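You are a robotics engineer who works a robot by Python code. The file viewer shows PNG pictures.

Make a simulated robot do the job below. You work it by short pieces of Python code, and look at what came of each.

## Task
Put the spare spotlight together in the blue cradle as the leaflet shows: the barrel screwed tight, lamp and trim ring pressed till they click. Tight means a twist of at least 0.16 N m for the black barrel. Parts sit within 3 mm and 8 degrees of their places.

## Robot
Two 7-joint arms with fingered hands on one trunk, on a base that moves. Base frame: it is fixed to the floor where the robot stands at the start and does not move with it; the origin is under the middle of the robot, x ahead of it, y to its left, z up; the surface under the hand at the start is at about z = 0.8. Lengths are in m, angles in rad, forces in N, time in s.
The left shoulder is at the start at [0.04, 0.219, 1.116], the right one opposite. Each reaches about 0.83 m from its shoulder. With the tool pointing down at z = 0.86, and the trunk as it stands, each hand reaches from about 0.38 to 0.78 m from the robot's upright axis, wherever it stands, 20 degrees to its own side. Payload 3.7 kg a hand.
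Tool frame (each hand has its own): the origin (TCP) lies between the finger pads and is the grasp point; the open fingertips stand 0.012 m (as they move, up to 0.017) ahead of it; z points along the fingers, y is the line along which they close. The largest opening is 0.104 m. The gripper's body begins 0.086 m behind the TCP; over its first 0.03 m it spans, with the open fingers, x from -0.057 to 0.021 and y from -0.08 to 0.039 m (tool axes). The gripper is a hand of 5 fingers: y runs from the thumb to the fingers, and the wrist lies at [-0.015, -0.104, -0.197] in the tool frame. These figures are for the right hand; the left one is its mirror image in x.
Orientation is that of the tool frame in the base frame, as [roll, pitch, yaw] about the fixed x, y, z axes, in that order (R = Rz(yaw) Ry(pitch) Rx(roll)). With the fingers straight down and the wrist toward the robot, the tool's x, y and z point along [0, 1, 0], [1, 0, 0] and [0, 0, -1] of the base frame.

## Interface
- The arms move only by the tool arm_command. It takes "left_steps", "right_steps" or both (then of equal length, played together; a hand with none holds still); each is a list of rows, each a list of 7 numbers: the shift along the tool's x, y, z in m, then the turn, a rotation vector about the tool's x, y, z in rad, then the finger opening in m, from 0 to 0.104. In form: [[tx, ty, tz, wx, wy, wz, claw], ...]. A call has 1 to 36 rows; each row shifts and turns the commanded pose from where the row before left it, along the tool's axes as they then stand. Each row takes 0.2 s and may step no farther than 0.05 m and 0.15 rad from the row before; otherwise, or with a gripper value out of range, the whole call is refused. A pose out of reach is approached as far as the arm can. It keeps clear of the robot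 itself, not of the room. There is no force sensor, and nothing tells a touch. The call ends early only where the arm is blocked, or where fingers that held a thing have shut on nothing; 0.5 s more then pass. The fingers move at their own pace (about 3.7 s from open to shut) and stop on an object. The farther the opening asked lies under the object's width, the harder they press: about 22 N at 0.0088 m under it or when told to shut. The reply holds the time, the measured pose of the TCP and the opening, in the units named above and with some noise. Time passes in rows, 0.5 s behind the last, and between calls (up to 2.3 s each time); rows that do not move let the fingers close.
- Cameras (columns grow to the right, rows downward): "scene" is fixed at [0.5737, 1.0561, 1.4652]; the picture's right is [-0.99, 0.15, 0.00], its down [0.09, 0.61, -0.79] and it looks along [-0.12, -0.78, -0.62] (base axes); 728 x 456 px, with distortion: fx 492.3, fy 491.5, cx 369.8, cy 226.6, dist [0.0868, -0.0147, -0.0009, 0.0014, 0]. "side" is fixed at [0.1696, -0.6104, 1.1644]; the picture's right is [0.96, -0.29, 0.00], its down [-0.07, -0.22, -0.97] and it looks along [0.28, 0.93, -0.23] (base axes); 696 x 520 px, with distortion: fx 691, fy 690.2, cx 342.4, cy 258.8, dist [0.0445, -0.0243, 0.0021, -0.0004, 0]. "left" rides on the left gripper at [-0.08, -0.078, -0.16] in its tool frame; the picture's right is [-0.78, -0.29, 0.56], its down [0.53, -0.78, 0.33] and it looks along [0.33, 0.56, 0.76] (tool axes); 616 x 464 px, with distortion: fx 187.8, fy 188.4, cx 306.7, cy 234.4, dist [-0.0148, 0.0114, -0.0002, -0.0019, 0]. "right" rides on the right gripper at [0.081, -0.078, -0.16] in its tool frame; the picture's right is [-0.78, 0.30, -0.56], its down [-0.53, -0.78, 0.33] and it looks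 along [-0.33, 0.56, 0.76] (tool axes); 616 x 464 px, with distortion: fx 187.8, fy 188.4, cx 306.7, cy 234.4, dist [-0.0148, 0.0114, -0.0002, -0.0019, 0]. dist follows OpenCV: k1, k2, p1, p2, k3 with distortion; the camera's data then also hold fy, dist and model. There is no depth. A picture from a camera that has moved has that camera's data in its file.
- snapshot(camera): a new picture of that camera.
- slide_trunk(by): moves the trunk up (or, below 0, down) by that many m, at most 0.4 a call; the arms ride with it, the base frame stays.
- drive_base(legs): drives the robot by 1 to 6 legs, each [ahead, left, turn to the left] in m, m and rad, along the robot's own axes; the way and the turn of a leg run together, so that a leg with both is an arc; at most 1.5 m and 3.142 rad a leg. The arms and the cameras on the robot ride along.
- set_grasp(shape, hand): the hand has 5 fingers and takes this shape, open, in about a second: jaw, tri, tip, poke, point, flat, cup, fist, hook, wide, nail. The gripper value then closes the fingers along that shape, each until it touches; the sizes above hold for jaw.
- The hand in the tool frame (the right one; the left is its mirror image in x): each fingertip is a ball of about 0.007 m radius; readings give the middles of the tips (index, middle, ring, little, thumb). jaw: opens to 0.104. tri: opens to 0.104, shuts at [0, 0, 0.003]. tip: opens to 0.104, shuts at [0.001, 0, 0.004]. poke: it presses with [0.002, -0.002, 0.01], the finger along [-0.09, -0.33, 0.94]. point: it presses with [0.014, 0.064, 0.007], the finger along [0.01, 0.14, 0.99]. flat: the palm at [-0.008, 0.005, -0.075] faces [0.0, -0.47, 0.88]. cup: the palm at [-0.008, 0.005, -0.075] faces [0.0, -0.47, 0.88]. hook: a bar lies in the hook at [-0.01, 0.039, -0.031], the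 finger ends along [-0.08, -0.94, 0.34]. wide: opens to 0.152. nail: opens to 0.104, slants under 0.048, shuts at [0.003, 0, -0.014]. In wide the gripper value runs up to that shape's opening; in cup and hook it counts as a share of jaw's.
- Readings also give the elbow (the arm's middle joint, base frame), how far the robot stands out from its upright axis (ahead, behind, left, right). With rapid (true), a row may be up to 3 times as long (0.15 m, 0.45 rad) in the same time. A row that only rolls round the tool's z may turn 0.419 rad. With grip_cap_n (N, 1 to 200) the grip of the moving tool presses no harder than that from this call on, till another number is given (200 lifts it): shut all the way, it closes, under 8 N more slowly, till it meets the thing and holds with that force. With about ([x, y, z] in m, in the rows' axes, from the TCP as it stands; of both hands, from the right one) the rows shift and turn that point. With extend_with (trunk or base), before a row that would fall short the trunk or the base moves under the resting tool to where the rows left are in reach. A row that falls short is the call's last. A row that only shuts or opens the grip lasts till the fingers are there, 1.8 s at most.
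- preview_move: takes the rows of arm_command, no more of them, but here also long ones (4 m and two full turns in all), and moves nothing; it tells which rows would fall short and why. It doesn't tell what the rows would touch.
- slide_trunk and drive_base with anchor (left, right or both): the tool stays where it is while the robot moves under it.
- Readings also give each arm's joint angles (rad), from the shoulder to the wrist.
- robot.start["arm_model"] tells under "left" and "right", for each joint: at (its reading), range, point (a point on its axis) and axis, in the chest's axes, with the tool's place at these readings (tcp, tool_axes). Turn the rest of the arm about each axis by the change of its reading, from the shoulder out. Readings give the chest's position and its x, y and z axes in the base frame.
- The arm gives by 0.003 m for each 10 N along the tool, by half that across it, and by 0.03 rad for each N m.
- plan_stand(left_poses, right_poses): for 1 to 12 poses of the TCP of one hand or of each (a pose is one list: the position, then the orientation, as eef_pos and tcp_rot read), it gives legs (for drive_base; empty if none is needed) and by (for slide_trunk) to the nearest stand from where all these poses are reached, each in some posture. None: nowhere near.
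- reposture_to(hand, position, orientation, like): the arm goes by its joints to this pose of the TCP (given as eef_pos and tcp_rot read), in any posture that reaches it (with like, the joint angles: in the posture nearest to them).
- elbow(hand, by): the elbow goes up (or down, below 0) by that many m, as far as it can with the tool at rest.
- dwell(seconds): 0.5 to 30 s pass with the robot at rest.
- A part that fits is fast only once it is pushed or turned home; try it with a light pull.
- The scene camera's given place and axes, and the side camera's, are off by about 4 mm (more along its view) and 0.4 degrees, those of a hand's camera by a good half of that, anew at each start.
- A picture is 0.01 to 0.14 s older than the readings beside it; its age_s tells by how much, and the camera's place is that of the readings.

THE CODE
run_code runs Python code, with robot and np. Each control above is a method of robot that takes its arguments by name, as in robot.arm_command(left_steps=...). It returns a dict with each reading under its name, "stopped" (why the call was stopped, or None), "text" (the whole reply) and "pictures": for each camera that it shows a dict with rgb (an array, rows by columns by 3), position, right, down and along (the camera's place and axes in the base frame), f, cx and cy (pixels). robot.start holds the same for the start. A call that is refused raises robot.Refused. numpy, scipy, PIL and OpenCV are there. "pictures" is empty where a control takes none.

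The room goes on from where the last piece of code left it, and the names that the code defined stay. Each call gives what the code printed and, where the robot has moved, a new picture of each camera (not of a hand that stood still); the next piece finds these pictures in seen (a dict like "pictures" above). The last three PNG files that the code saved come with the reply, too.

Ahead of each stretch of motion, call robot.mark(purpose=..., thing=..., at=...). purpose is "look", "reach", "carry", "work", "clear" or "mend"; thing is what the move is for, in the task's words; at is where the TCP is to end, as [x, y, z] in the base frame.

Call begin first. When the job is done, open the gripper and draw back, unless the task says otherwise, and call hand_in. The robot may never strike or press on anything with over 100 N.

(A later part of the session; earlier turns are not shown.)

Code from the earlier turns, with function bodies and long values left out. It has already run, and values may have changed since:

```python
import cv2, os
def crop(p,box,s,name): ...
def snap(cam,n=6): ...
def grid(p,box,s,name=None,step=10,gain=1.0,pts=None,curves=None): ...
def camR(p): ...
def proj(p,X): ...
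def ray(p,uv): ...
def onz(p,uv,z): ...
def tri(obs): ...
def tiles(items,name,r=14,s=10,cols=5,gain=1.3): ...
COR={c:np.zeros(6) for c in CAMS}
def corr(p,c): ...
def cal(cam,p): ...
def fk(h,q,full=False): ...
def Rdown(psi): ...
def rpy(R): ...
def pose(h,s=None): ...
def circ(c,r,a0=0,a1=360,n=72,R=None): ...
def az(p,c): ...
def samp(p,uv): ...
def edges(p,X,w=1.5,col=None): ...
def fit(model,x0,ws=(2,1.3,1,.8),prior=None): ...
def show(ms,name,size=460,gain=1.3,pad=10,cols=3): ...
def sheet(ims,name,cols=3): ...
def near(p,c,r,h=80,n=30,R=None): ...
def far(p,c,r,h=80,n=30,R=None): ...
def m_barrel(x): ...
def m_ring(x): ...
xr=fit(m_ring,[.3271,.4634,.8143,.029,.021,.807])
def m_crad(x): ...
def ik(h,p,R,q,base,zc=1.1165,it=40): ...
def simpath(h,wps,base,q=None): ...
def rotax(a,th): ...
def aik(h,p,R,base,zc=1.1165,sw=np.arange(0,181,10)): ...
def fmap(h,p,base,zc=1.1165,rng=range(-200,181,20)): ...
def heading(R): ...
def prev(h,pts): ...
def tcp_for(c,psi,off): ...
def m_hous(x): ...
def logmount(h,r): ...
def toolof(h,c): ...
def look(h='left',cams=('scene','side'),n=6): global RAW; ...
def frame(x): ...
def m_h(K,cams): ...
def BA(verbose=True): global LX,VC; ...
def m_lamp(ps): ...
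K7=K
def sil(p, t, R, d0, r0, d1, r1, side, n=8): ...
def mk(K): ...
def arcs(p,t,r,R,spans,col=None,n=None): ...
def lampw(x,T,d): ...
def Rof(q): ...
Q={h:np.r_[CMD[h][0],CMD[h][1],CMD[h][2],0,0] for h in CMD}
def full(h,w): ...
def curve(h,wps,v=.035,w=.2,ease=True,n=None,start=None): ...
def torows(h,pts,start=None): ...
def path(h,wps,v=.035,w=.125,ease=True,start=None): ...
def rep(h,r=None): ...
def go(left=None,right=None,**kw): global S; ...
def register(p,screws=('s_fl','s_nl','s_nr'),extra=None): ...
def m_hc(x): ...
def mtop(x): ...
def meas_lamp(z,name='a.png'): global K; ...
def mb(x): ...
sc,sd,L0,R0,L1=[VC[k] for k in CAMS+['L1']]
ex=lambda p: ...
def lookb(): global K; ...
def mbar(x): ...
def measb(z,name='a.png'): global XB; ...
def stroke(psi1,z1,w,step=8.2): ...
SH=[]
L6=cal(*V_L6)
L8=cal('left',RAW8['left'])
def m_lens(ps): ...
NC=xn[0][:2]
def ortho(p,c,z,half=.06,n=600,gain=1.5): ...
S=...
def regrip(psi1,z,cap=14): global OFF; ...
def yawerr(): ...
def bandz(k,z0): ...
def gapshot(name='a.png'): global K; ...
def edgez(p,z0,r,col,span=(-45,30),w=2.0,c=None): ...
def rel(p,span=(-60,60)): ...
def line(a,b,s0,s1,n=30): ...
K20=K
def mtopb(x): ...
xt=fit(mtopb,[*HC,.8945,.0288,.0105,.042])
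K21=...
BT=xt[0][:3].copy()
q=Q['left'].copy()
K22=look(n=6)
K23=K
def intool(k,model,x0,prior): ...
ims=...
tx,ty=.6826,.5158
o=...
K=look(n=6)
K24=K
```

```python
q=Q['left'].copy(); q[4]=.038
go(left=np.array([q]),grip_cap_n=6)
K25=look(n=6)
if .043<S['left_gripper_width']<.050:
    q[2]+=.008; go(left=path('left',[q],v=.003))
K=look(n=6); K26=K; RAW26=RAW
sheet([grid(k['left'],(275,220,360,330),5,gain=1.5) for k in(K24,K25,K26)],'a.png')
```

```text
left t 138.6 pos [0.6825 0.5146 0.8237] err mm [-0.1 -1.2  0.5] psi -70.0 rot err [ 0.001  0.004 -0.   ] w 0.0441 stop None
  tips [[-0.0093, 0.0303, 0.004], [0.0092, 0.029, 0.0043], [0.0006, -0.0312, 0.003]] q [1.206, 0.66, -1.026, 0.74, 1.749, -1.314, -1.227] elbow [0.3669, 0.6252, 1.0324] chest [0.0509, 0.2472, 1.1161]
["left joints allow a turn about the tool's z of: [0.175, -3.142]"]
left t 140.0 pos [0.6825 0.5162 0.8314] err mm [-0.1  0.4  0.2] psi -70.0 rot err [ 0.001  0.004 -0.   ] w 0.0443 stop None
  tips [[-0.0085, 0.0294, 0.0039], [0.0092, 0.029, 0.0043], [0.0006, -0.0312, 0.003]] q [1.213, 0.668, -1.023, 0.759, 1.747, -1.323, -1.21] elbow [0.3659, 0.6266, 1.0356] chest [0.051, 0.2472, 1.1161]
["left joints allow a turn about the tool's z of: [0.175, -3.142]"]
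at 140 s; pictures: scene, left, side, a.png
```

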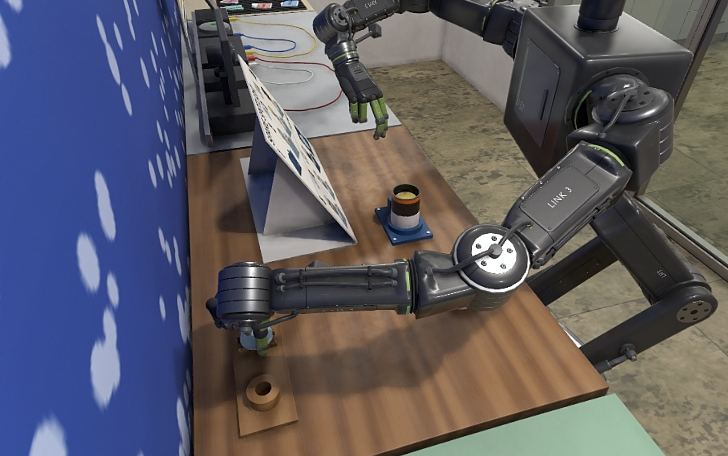

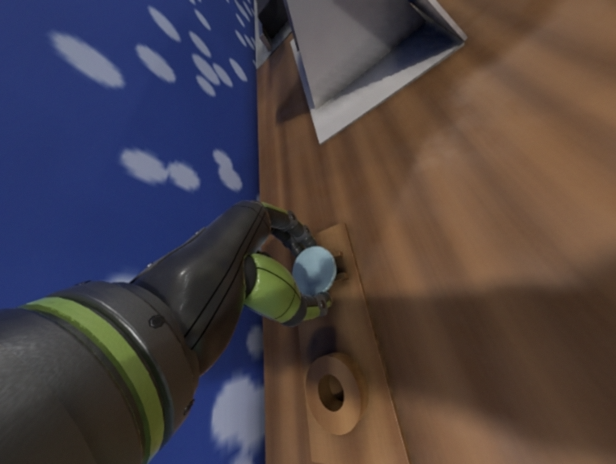

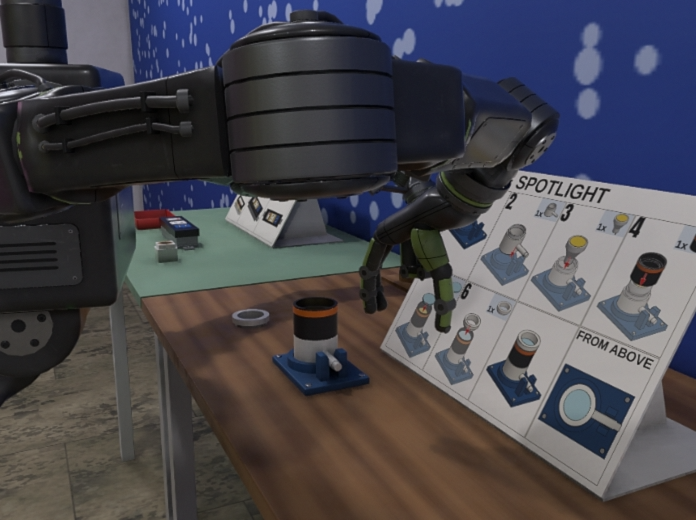

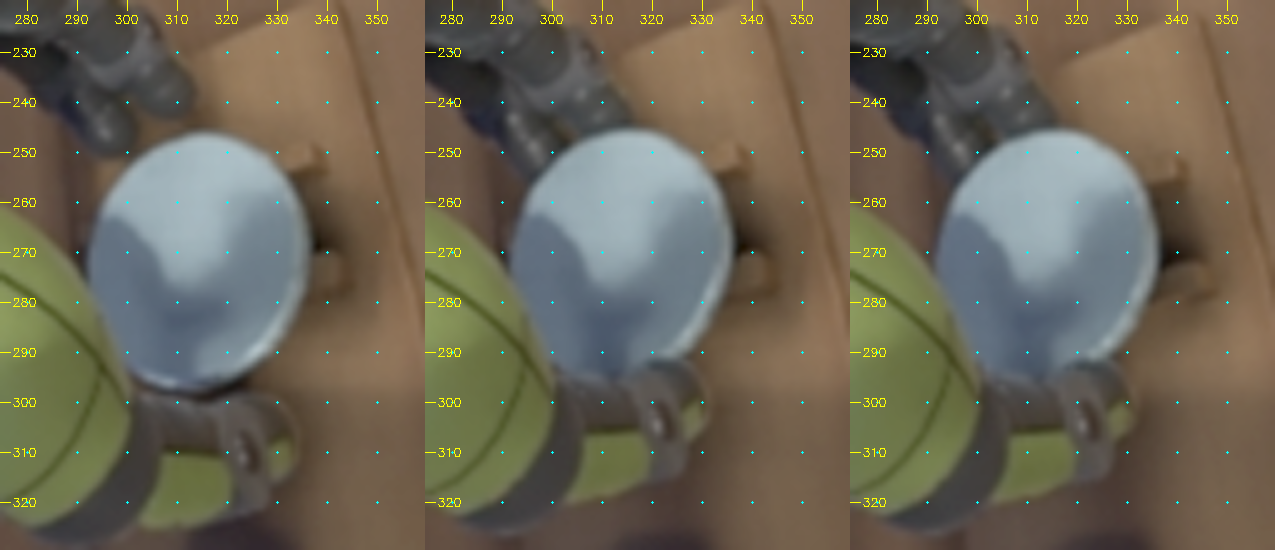

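```python
robot.mark(purpose='carry',thing='lens',at=[.382,.244,.905])
def lens_tool(k):
    p=k['left']; P_,R_=toolof('left',corr(p,-COR['left']))
    def m(x):
        c=P_+R_@[x[0],x[1],.0015]
        return arcs(p,c,x[2],None,[(95,170),(200,260)],(0,0,-1))+arcs(p,c-[0,0,x[3]],x[2],None,[(-20,80)],(0,0,-1))
    return fit(m,[0,0,.0253,.0033])[0]
q=Q['left'].copy(); q[2]+=.014; go(left=path('left',[q],v=.005))
K=look(n=6); K27=K
for k in(K22,K25,K26,K27): print(lens_tool(k)*1000)
pl=path('left',[[.66,.505,.875,-70,.038],[.52,.42,.91,-66,.038],[.41,.29,.925,-58,.038],[BT[0],BT[1],.914,-55,.038]],v=.025); prev('left',pl)
```

```text
left t 141.2 pos [0.6831 0.5157 0.8447] err mm [ 0.5 -0.1 -0.5] psi -70.0 rot err [ 0.002  0.002 -0.   ] w 0.0443 stop None
  tips [[-0.0085, 0.0294, 0.0039], [0.0092, 0.029, 0.0043], [0.0006, -0.0312, 0.003]] q [1.234, 0.677, -1.019, 0.778, 1.74, -1.344, -1.185] elbow [0.366, 0.6252, 1.0413] chest [0.051, 0.2472, 1.1161]
["left joints allow a turn about the tool's z of: [0.175, -3.142]"]
[-1.675  -0.5628 24.8372  3.2094]
[ 0.0426  1.4349 24.7538  5.7203]
[-0.0522  1.0331 24.9496  5.1479]
[ 0.0446  1.2581 24.763   6.0662]
every row is in reach
left fingertips at the last pose, as now bent (base frame): [[0.39, 0.216, 0.91], [0.405, 0.226, 0.91], [0.399, 0.263, 0.979], [0.409, 0.27, 0.985], [0.363, 0.27, 0.911]]
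at 141 s; pictures: scene, left, side
```

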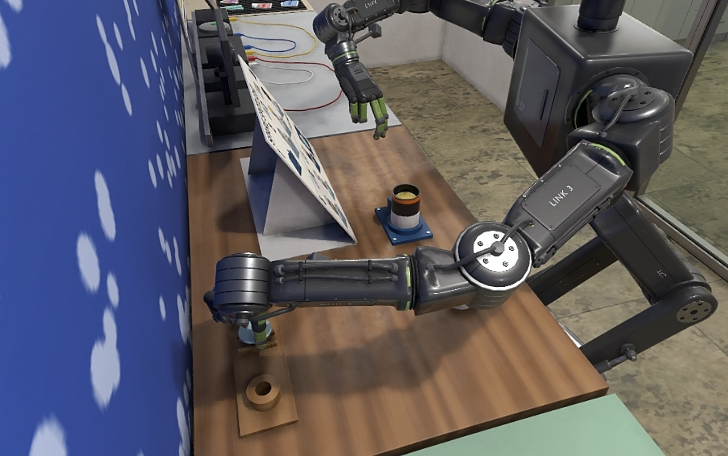

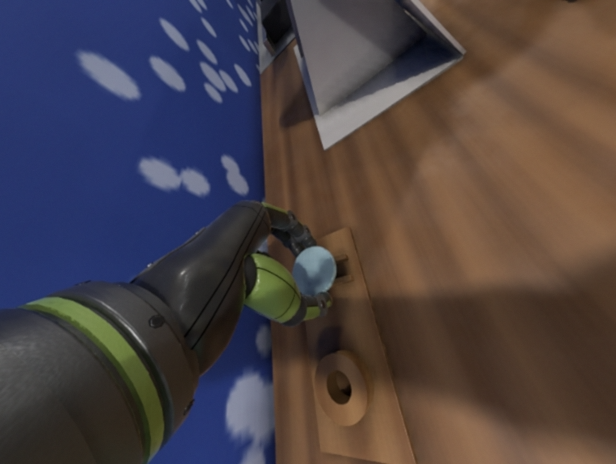

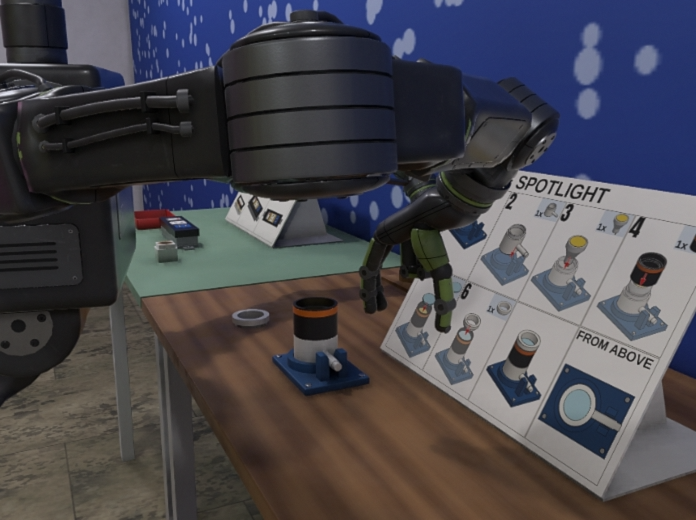

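```python
go(left=pl)
K=look(n=10,cams=('scene','side','right')); K28=K; RAW28=RAW; print(lens_tool(K)*1000,toolof('left',RAW['left'])[0])
show([(K[c],circ(BT,.0262,n=36)) for c in('left','side','scene','right')],'a.png',size=700,cols=2,pad=20,gain=1.5)
```

```text
left t 146.0 pos [0.3822 0.2452 0.9137] err mm [ 0.3  1.5 -0.3] psi -55.1 rot err [ 0.     0.004 -0.002] w 0.0433 stop None
  tips [[-0.0085, 0.0294, 0.0039], [0.0092, 0.029, 0.0043], [0.0006, -0.0312, 0.003]] q [1.197, 0.646, -1.206, 2.405, 1.009, -1.412, 0.768] elbow [0.369, 0.6174, 1.0256] chest [0.0506, 0.246, 1.1151]
["left joints allow a turn about the tool's z of: [3.84, -1.92]"]
[-1.0583  0.3859 25.3008  1.93  ] [0.3811 0.2446 0.9139]
at 146 s; pictures: scene, left, side, a.png
```

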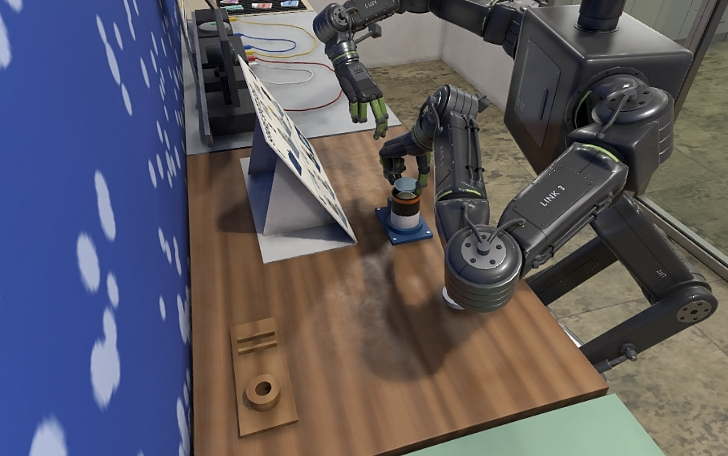

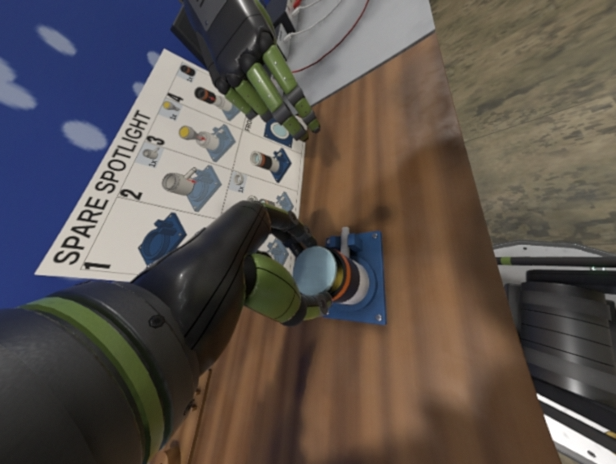

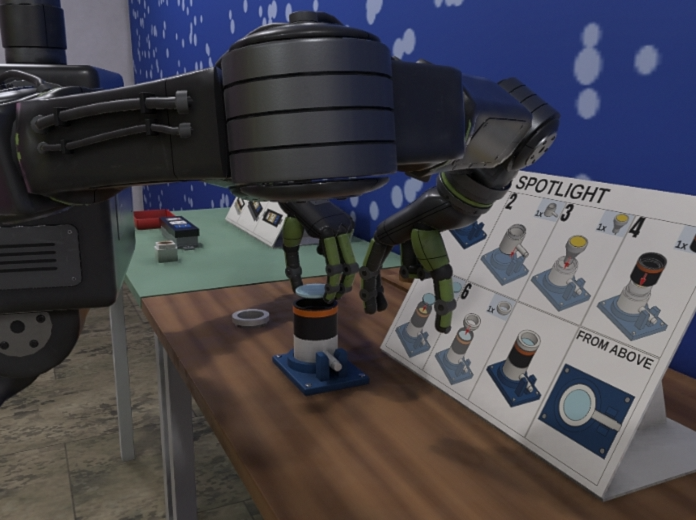

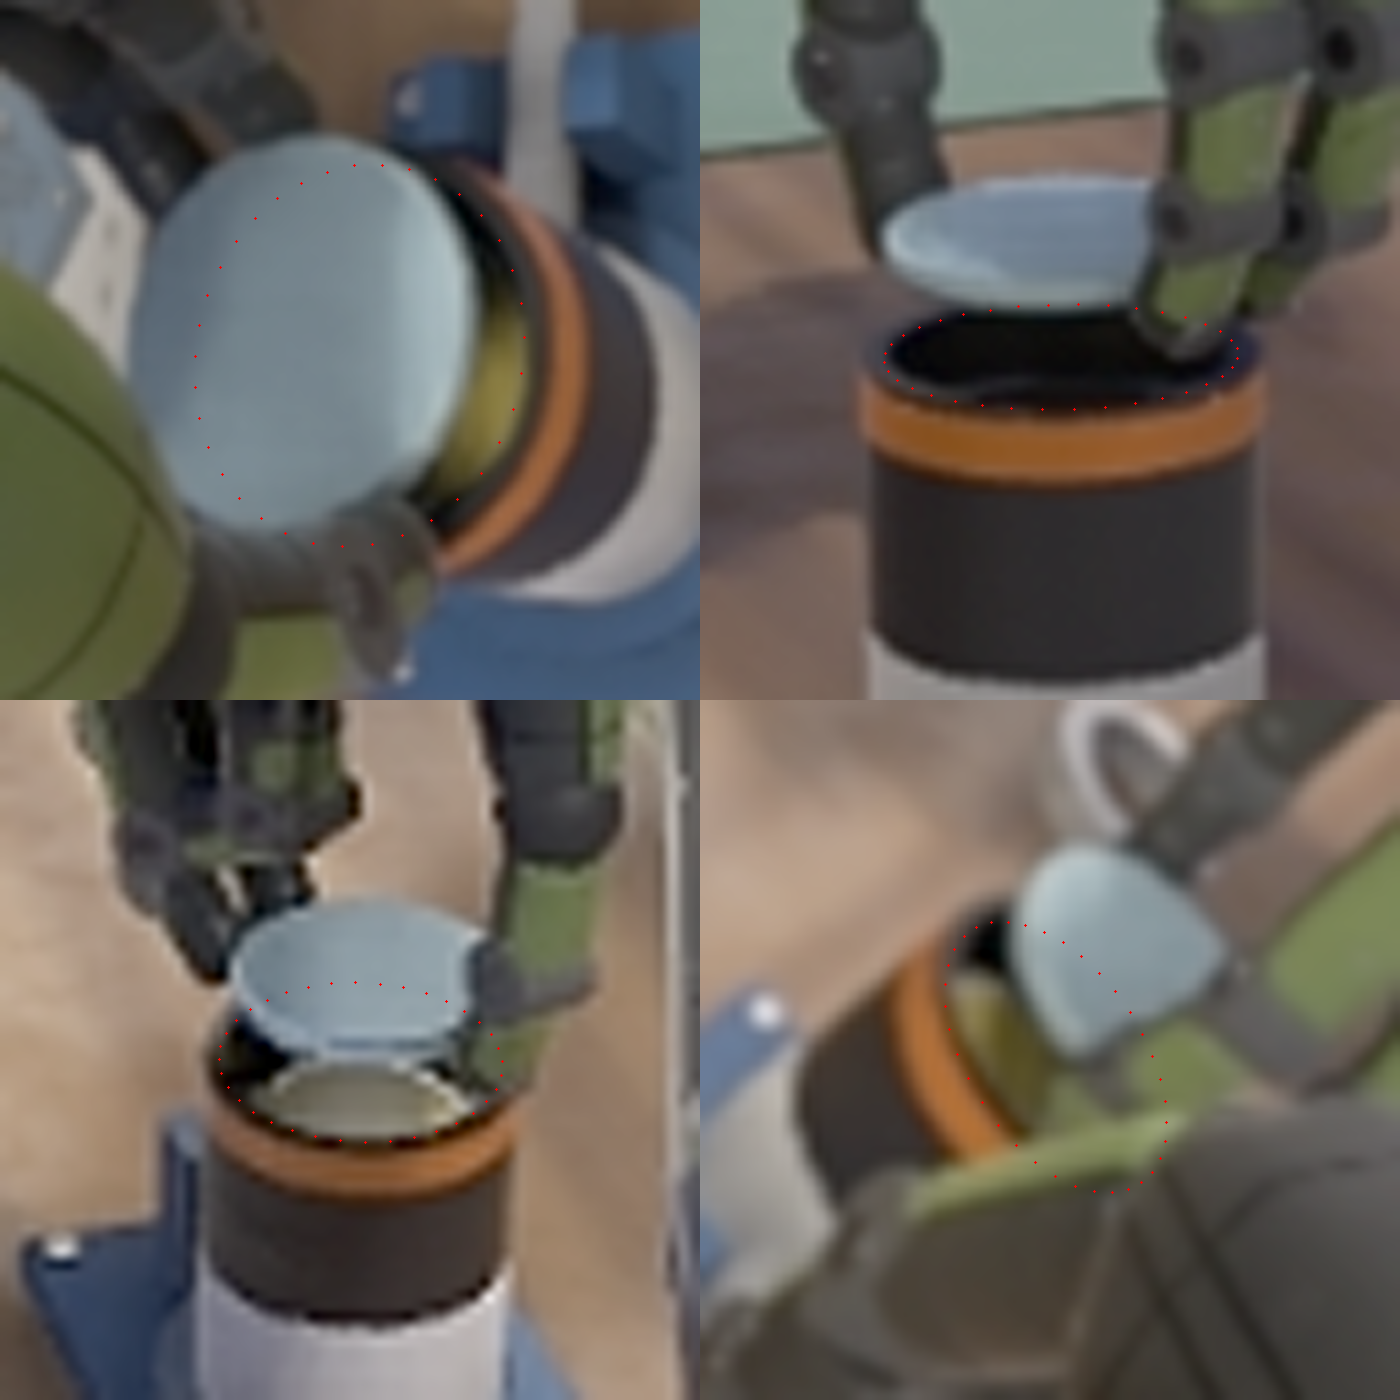

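```python
def mB(K):
    def f(x):
        c=x[:3]; r=x[3]; o=[]
        for k,sp in(('side',[(-70,70)]),('scene',[(-70,50)]),('left',[(-35,70)])):
            p=K[k]; o+=arcs(p,c-[0,0,.0102],r+.0008,None,sp,(-1,0,.5))+arcs(p,c-[0,0,x[4]],r+.0006,None,sp,(1,0,-.5))+arcs(p,c-[0,0,.0417],r,None,[(-65,65)],(1,1,1))
            if k!='left': o+=[(p,sil(p,c,np.eye(3),.014,r,.04,r,s)) for s in(-1,1)]
        return o
    return f
def mN(K):
    def f(x):
        R=frame(x); c=x[:3]; t=c+R[:,2]*x[6]/2; b=c-R[:,2]*x[6]/2; r=x[5]; W=(-.5,-1,-1); o=[]
        p=K['left']; o+=arcs(p,t,r,R,[(95,165),(245,265)],W)+arcs(p,b,r,R,[(-30,85)],W)
        p=K['side']; o+=arcs(p,t,r,R,[(150,265)],W)+arcs(p,b,r,R,[(-85,15)],W)
        p=K['scene']; o+=arcs(p,t,r,R,[(130,265)],(0,0,-1))+arcs(p,b,r,R,[(-85,-30)],W)
        return o
    return f
def measn(z):
    K['left'],_=register(K['left'],('s_nl','s_nr'))
    b=fit(mB(K),[*BT[:2],.8943,.029,.002]); n=fit(mN(K),[*BT[:2],z,0,0,.025,.003],prior=[1,1,1,.03,.03,.0005,.001])
    print('barrel',b,'\nlens',n,'\noffset mm',(n[0][:3]-b[0][:3])*1000)
    for c in('left','side','scene'):
        only=lambda m:(lambda x:[a for a in m(x) if a[0] is K[c]])
        b1=fit(only(mB(K)),b[0],prior=[1,1,1e-6,1e-6,1e-6])[0]; n1=fit(only(mN(K)),n[0],prior=[1,1]+[1e-6]*5)[0]; print(c,(n1[:2]-b1[:2])*1000)
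    show(mB(K)(b[0])+mN(K)(n[0]),'a.png',gain=1.5); return b[0],n[0]
b_,n_=measn(.910)
```

```text
reg (array([-0.0005, -0.0003, -0.0001, -0.0005,  0.0001, -0.0005]), 0.299, 54)
barrel (array([0.3816, 0.2435, 0.8942, 0.0288, 0.0012]), 0.193, 170) 
lens (array([ 0.3812,  0.2432,  0.9117,  0.0395, -0.0106,  0.0251,  0.0034]), 0.161, 80) 
offset mm [-0.3897 -0.2519 17.5324]
left [-0.4569 -0.2676]
side [ 0.1466 -0.1603]
scene [-0.4876 -0.3177]
at 146 s; pictures: a.png
```

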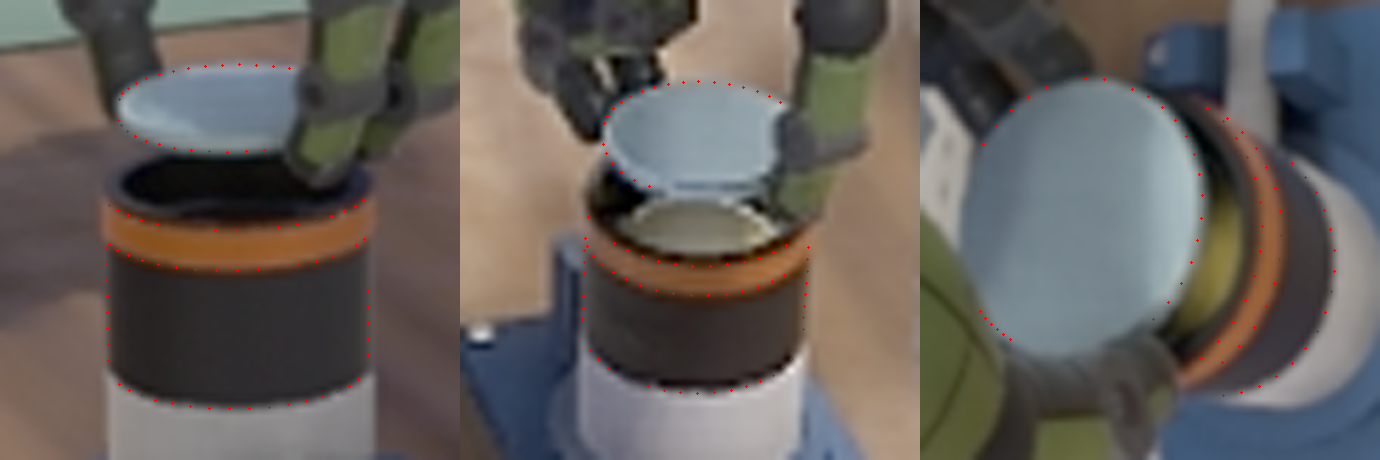

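```python
q=Q['left'].copy(); q[:3]+=[.0003,.0002,-.0093]
go(left=path('left',[q],v=.003))
K=look(n=10); b_,n_=measn(.9025)
```

```text
left t 147.2 pos [0.381  0.2447 0.9054] err mm [-1.2  0.8  0.7] psi -55.2 rot err [-0.001  0.    -0.003] w 0.0436 stop None
  tips [[-0.0085, 0.0294, 0.0039], [0.0089, 0.0278, 0.0043], [-0.0009, -0.0307, 0.0031]] q [1.176, 0.649, -1.222, 2.407, 0.976, -1.4, 0.766] elbow [0.3638, 0.6158, 1.0211] chest [0.0503, 0.246, 1.1151]
["left joints allow a turn about the tool's z of: [3.84, -1.92]"]
reg (array([ 0.0009,  0.0001, -0.0002,  0.    , -0.0007, -0.0003]), 0.114, 54)
barrel (array([0.3816, 0.2435, 0.8942, 0.0288, 0.0012]), 0.195, 168) 
lens (array([ 0.3806,  0.2425,  0.9039,  0.0337, -0.0202,  0.0251,  0.0039]), 0.179, 79) 
offset mm [-1.0373 -0.9794  9.7186]
left [-1.0468 -1.0568]
side [-0.8891 -0.6615]
scene [-0.8338 -0.9089]
at 147 s; pictures: scene, left, side, a.png
```

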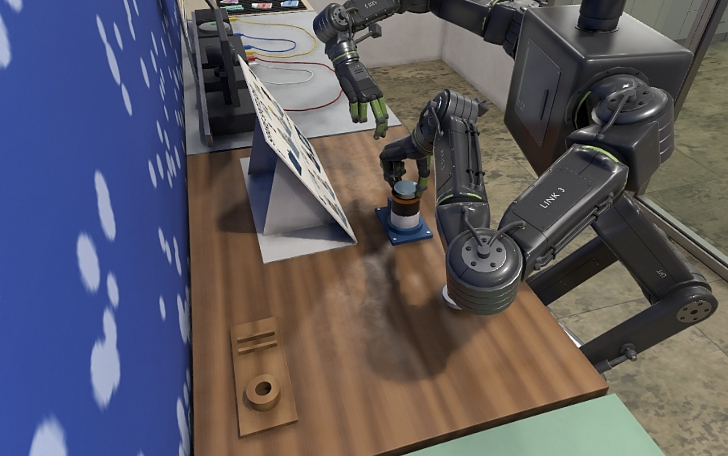

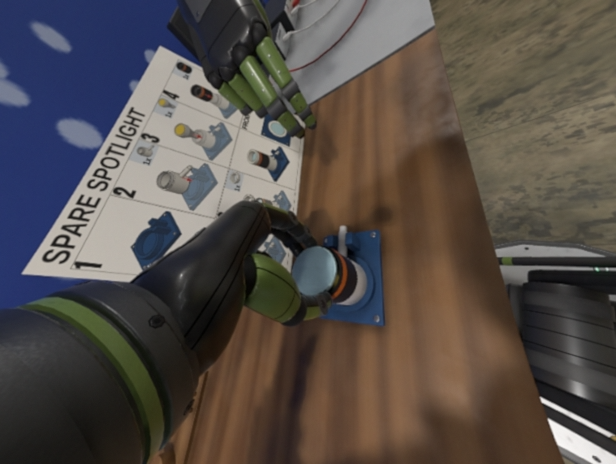

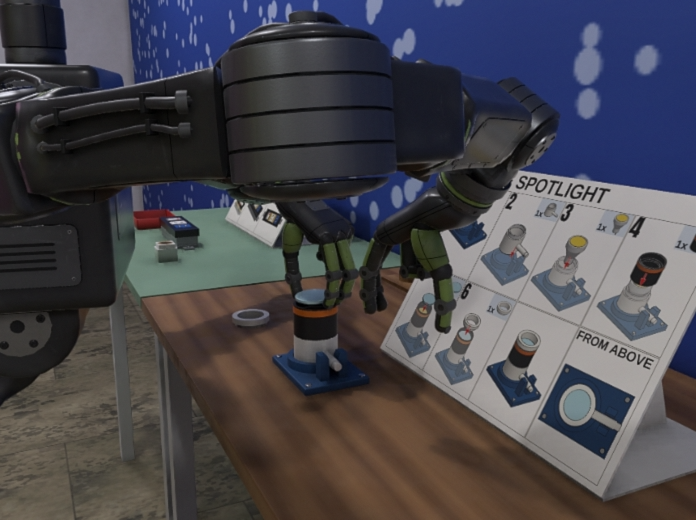

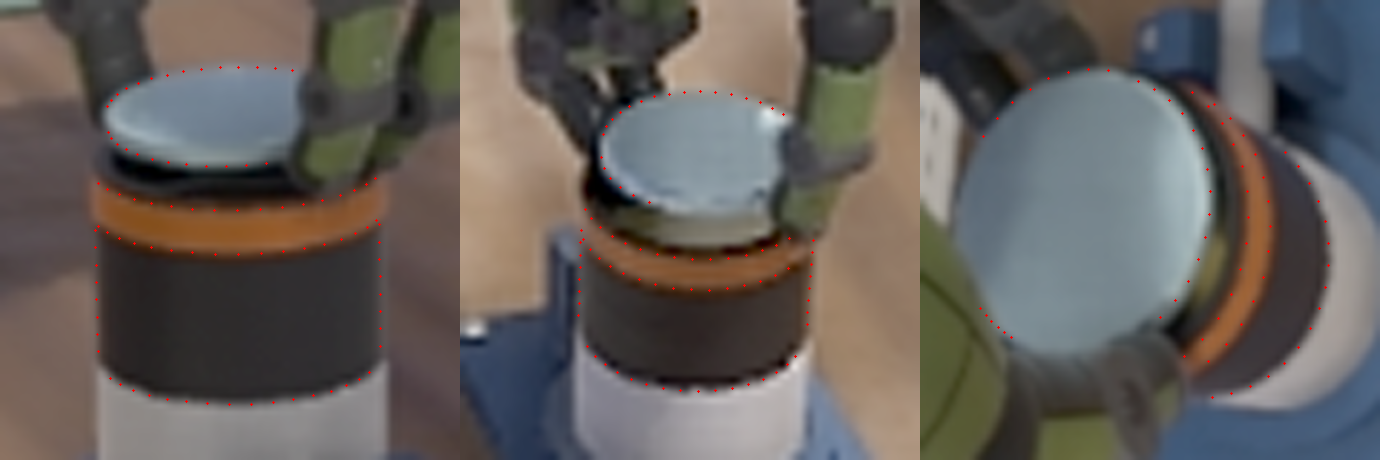

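```python
q=Q['left'].copy(); q[:3]+=[.001,.001,-.0006]
go(left=np.array([q,q]))
K=look(n=10); b_,n_=measn(.9033)
```

```text
left t 147.7 pos [0.3827 0.2443 0.9053] err mm [-0.5 -0.6  1.2] psi -55.3 rot err [-0.005 -0.004 -0.006] w 0.0438 stop None
  tips [[-0.0085, 0.0294, 0.0039], [0.0076, 0.0294, 0.0035], [-0.0009, -0.0307, 0.0031]] q [1.175, 0.654, -1.22, 2.405, 0.977, -1.393, 0.759] elbow [0.3647, 0.6173, 1.02] chest [0.0507, 0.2457, 1.115]
["left joints allow a turn about the tool's z of: [3.84, -1.92]"]
reg (array([-0.0012,  0.0006, -0.0009,  0.0003,  0.0002, -0.0005]), 0.18, 54)
barrel (array([0.3822, 0.2438, 0.8945, 0.0289, 0.0012]), 0.197, 169) 
lens (array([ 0.3814,  0.243 ,  0.9039,  0.0393, -0.0372,  0.025 ,  0.0038]), 0.12, 79) 
offset mm [-0.8233 -0.855   9.397 ]
left [-0.8122 -0.7934]
side [-0.9383 -0.8719]
scene [-0.6297 -1.0431]
at 148 s; pictures: scene, side, a.png
```

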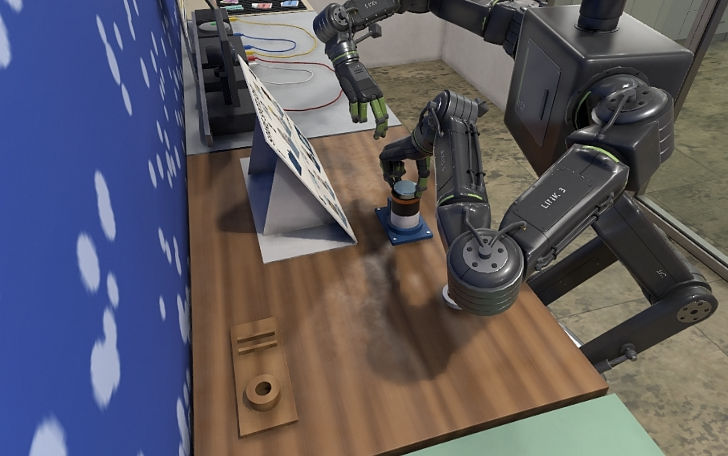

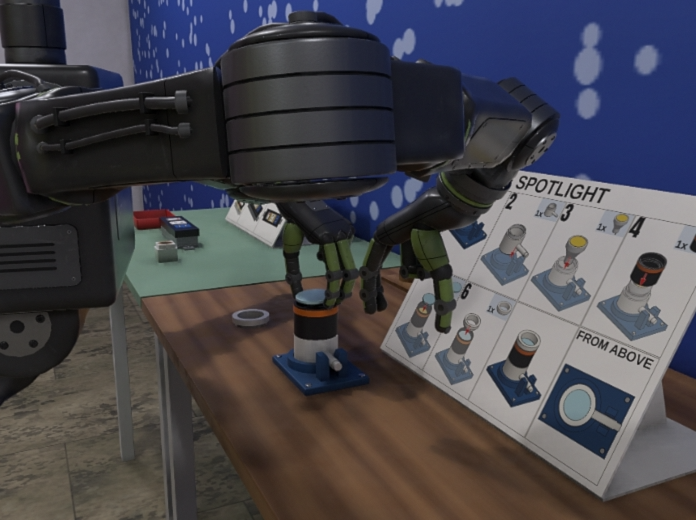

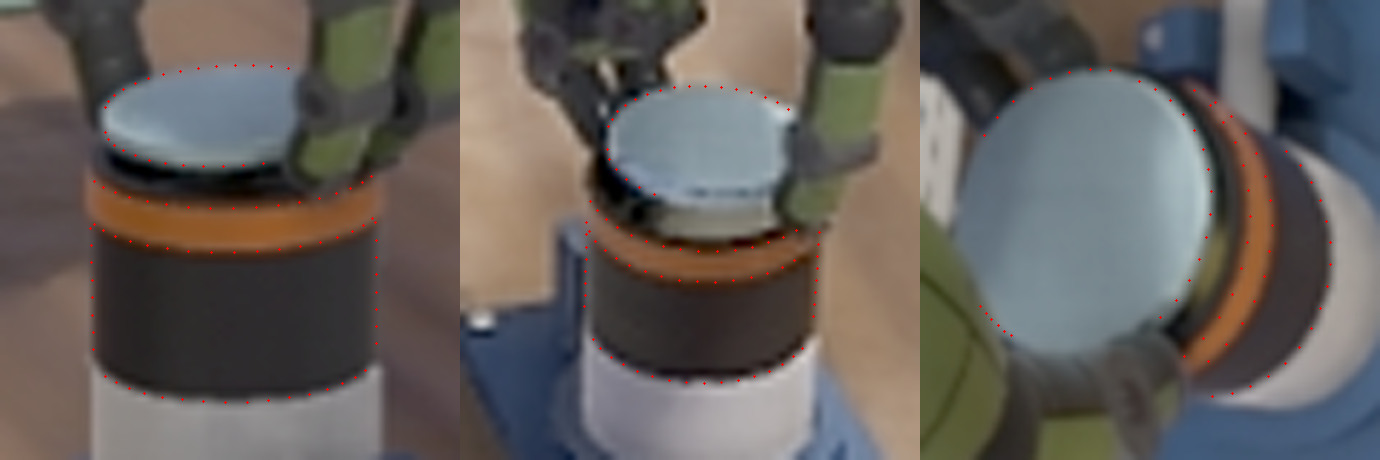

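```python
q=Q['left'].copy(); q[:3]+=[0,0,.0017]
go(left=np.array([q,q]))
K=look(n=10); b_,n_=measn(.9045)
```

```text
left t 148.2 pos [0.3826 0.2445 0.9053] err mm [-0.6 -0.4 -0.5] psi -55.2 rot err [-0.    -0.    -0.004] w 0.0438 stop None
  tips [[-0.0085, 0.0294, 0.0039], [0.0076, 0.0294, 0.0035], [-0.0009, -0.0307, 0.0031]] q [1.175, 0.653, -1.22, 2.405, 0.979, -1.395, 0.761] elbow [0.3647, 0.6173, 1.02] chest [0.051, 0.2459, 1.115]
["left joints allow a turn about the tool's z of: [3.84, -1.92]"]
reg (array([-0.0014,  0.0005, -0.0015,  0.0003,  0.0002, -0.0005]), 0.188, 54)
barrel (array([0.3817, 0.2436, 0.8942, 0.0288, 0.0013]), 0.193, 167) 
lens (array([ 0.3814,  0.2433,  0.9038,  0.0357, -0.033 ,  0.0251,  0.004 ]), 0.171, 80) 
offset mm [-0.3145 -0.3034  9.6219]
left [-0.1795 -0.3747]
side [-0.5397 -0.336 ]
scene [-0.2606 -0.2141]
at 148 s; pictures: scene, side, a.png
```

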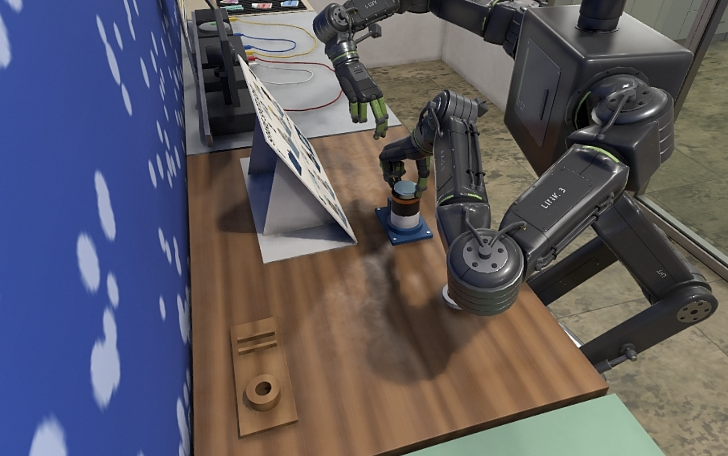

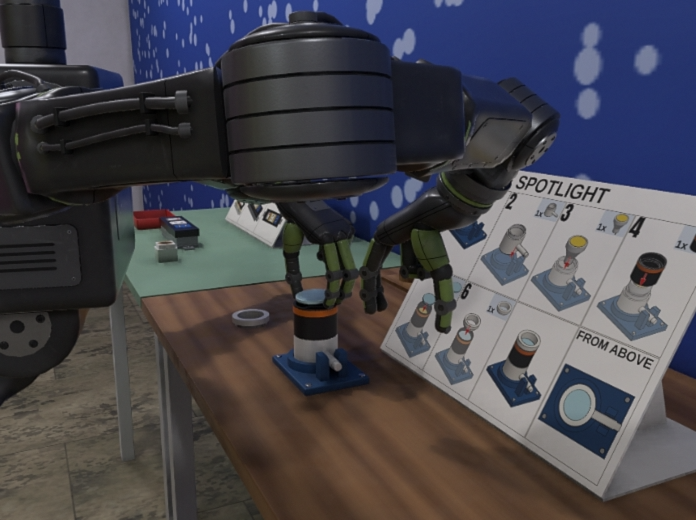

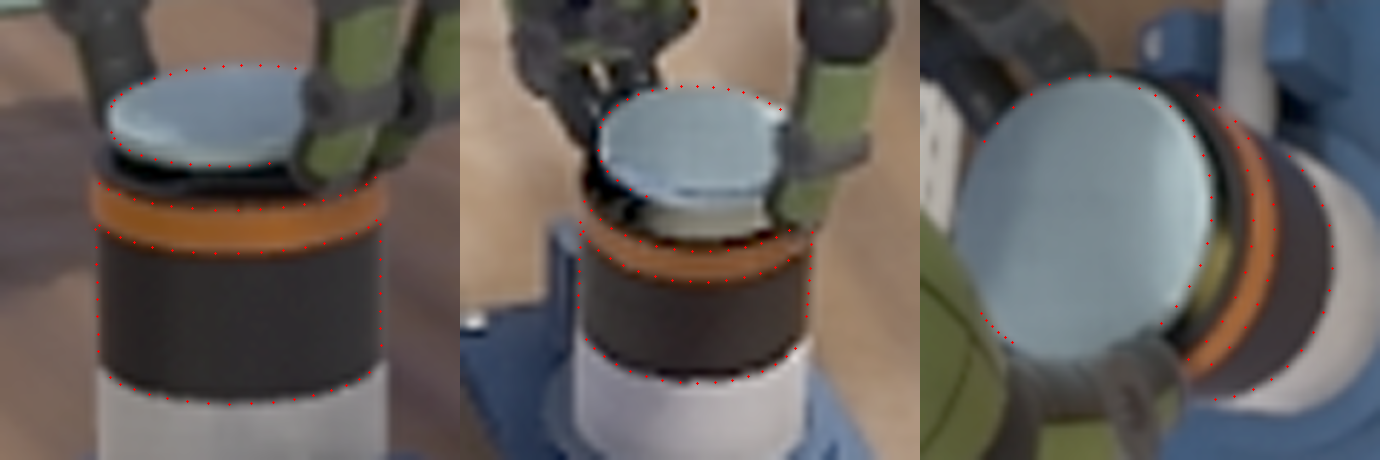

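```python
q=Q['left'].copy(); q[4]=.056
go(left=np.array([q]))
K=look(n=10,cams=('scene','side','right')); K30=K; K['left'],_=register(K['left'],('s_nl','s_nr'))
show([(K[c],far(K[c],[.3817,.2436,.8855],.025,n=16)) for c in('left','side','scene','right')],'a.png',size=700,cols=2,pad=20,gain=1.5)
```

```text
left t 149.5 pos [0.3828 0.2448 0.9051] err mm [-0.4 -0.1 -0.7] psi -55.2 rot err [ 0.002  0.002 -0.003] w 0.0579 stop None
  tips [[-0.0087, 0.0352, 0.0036], [0.0079, 0.0357, 0.0037], [-0.0005, -0.0355, 0.0033]] q [1.176, 0.651, -1.22, 2.403, 0.983, -1.4, 0.761] elbow [0.3638, 0.6195, 1.0226] chest [0.0512, 0.246, 1.115]
["left joints allow a turn about the tool's z of: [3.84, -1.92]"]
reg (array([-0.0011,  0.0002, -0.    ,  0.0001,  0.0003, -0.0004]), 0.199, 54)
at 150 s; pictures: scene, left, side, a.png
```

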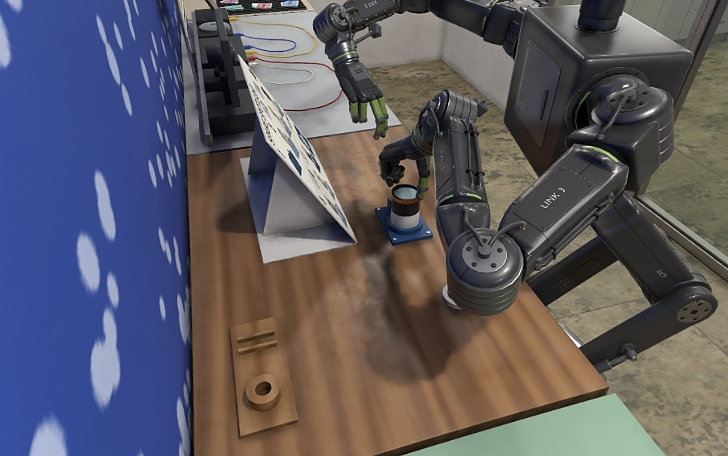

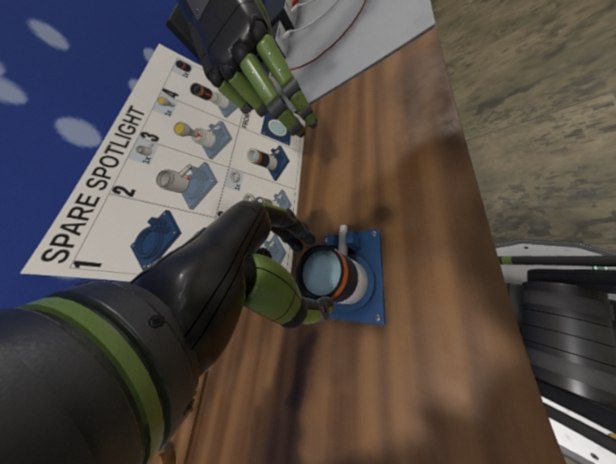

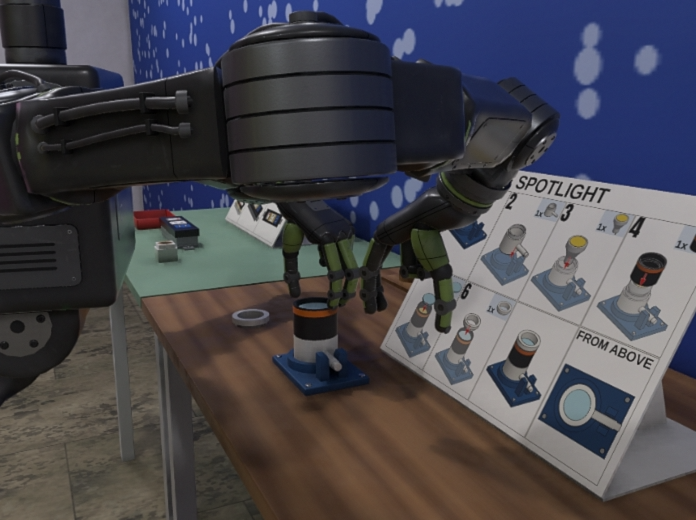

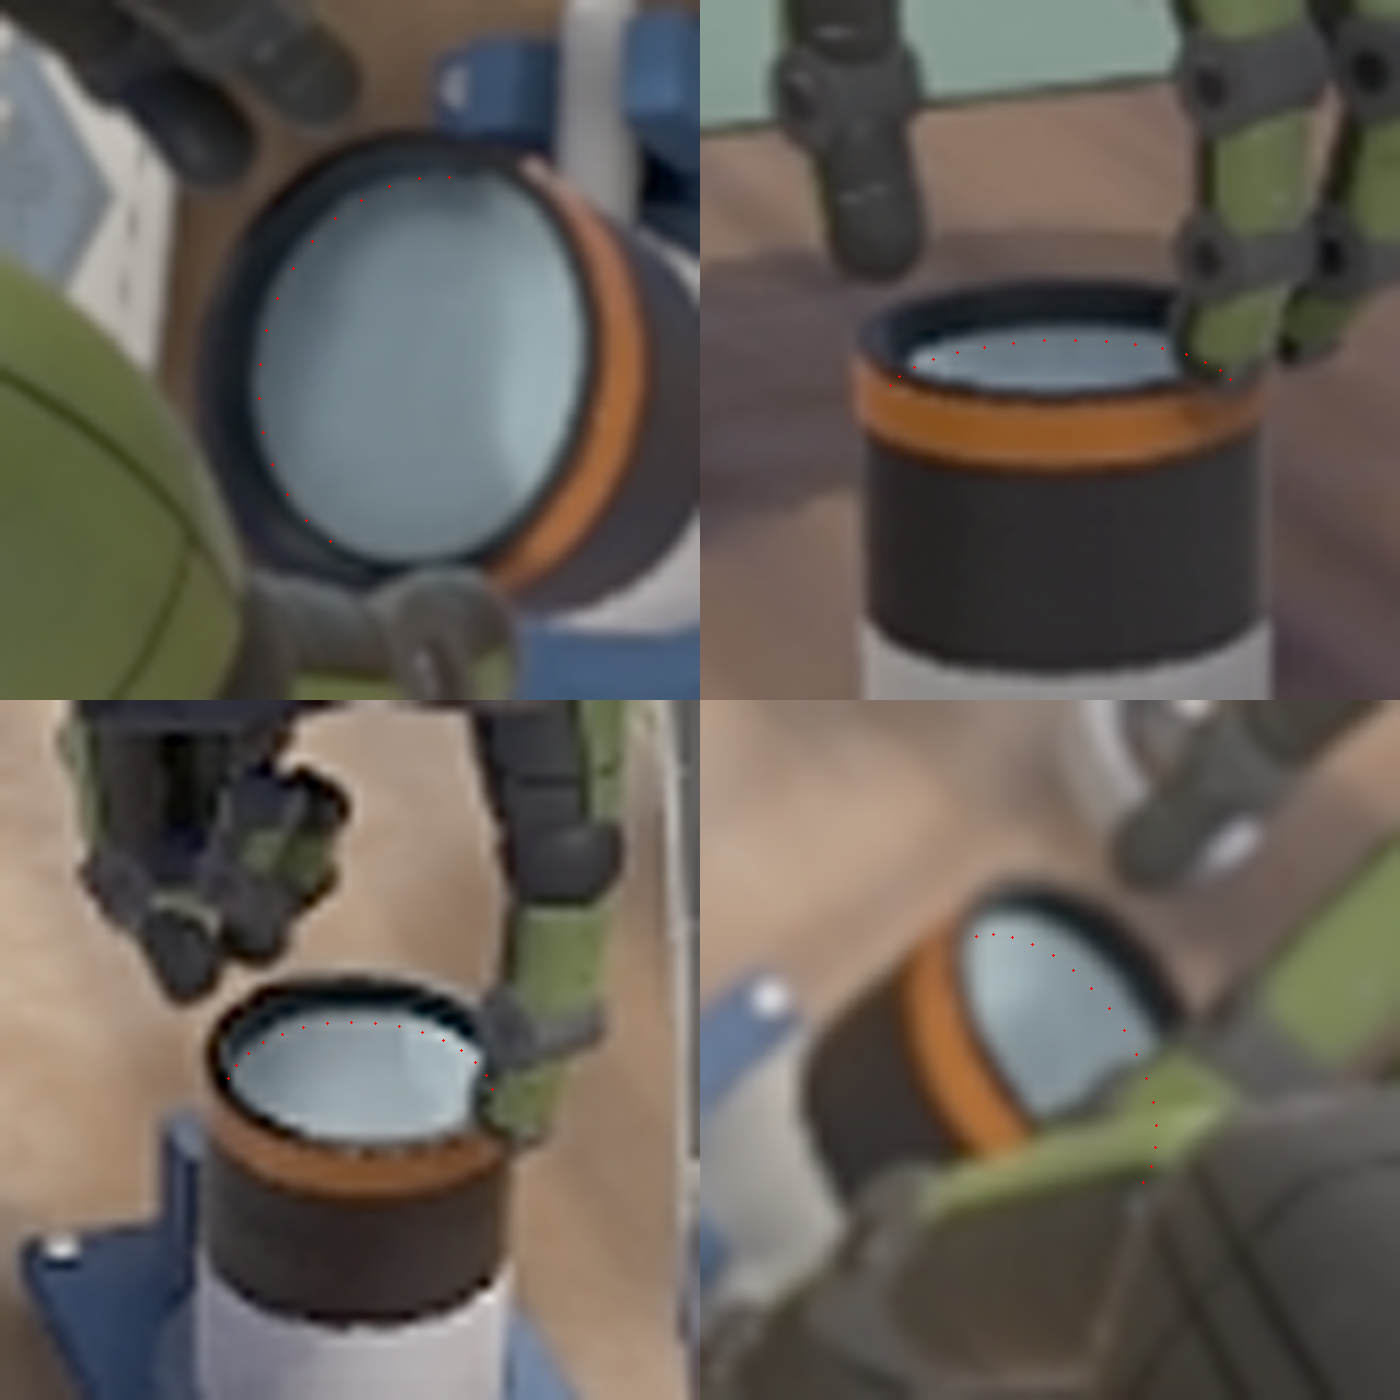

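```python
def m(x):
    R=frame(x); W=(-1,-1,-1)
    return arcs(K['left'],x[:3],.0248,R,[(100,260)],W)+arcs(K['side'],x[:3],.0248,R,[(145,230)],W)+arcs(K['scene'],x[:3],.0248,R,[(125,245)],W)
x=fit(m,[.3817,.2436,.8875,0,0],prior=[.001,.001,1,.1,.1]); print('lens top',x)
xr=fit(m_ring,xr[0]); print(xr,LX['ring']); RC=(xr[0][:2]+LX['ring'][:2])/2
q=Q['left']; pl=path('left',[[q[0]-.001,q[1]+.004,.925,-57,.066],[.362,.33,.92,-76,.078],[.335,.44,.87,-98,.078],[*RC,.835,-102,.078]],v=.03)
r=robot.preview_move(left_steps=torows('left',np.vstack([pl,[[*RC,.813,-102,.074,0,0]]]))); print(r['text'])
if r['text'].startswith('every') and np.abs(x[0][3:]).max()<.05:
    robot.mark(purpose='reach',thing='trim ring',at=[float(RC[0]),float(RC[1]),.8135]); go(left=pl)
    K=look(n=8); p=K['left']
    mr=lambda x:arcs(p,[x[0],x[1],.8148],x[2],None,[(-30,170),(200,270)],(-1,-1,-1))+arcs(p,[x[0],x[1],.8148],x[3],None,[(-40,280)],(1,1,1))
    x=fit(mr,[*RC,.03,.0215]); T=toolof('left',RAW['left'])[0]; print(x,T,x[0][:2]-T[:2]); show(mr(x[0]),'a.png',size=700,pad=20)
```

```text
lens top (array([ 0.3812,  0.2433,  0.8877, -0.0079, -0.0038]), 0.1, 50)
(array([0.3279, 0.462 , 0.8151, 0.0301, 0.0214, 0.806 ]), 0.101, 300) [0.3277 0.4618 0.8147]
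every row is in reach
left fingertips at the last pose, as now bent (base frame): [[0.311, 0.431, 0.81], [0.328, 0.426, 0.81], [0.353, 0.464, 0.871], [0.364, 0.463, 0.877], [0.335, 0.498, 0.811]]
left t 152.8 pos [0.3284 0.4617 0.8359] err mm [ 0.6 -0.2  0.9] psi -101.9 rot err [ 0.004 -0.001  0.001] w 0.0786 stop None
  tips [[-0.0096, 0.0465, 0.0042], [0.0081, 0.0453, 0.0041], [-0.0004, -0.0475, 0.0028]] q [0.819, 1.48, -1.115, 2.297, 1.894, -1.03, -1.086] elbow [0.1721, 0.7729, 1.0899] chest [0.0507, 0.2476, 1.1152]
["left joints allow a turn about the tool's z of: [3.142, -0.524]"]
(array([0.3279, 0.4629, 0.0299, 0.0215]), 0.09, 73) [0.3283 0.4624 0.8354] [-0.0004  0.0005]
at 153 s; pictures: scene, left, side, a.png
```

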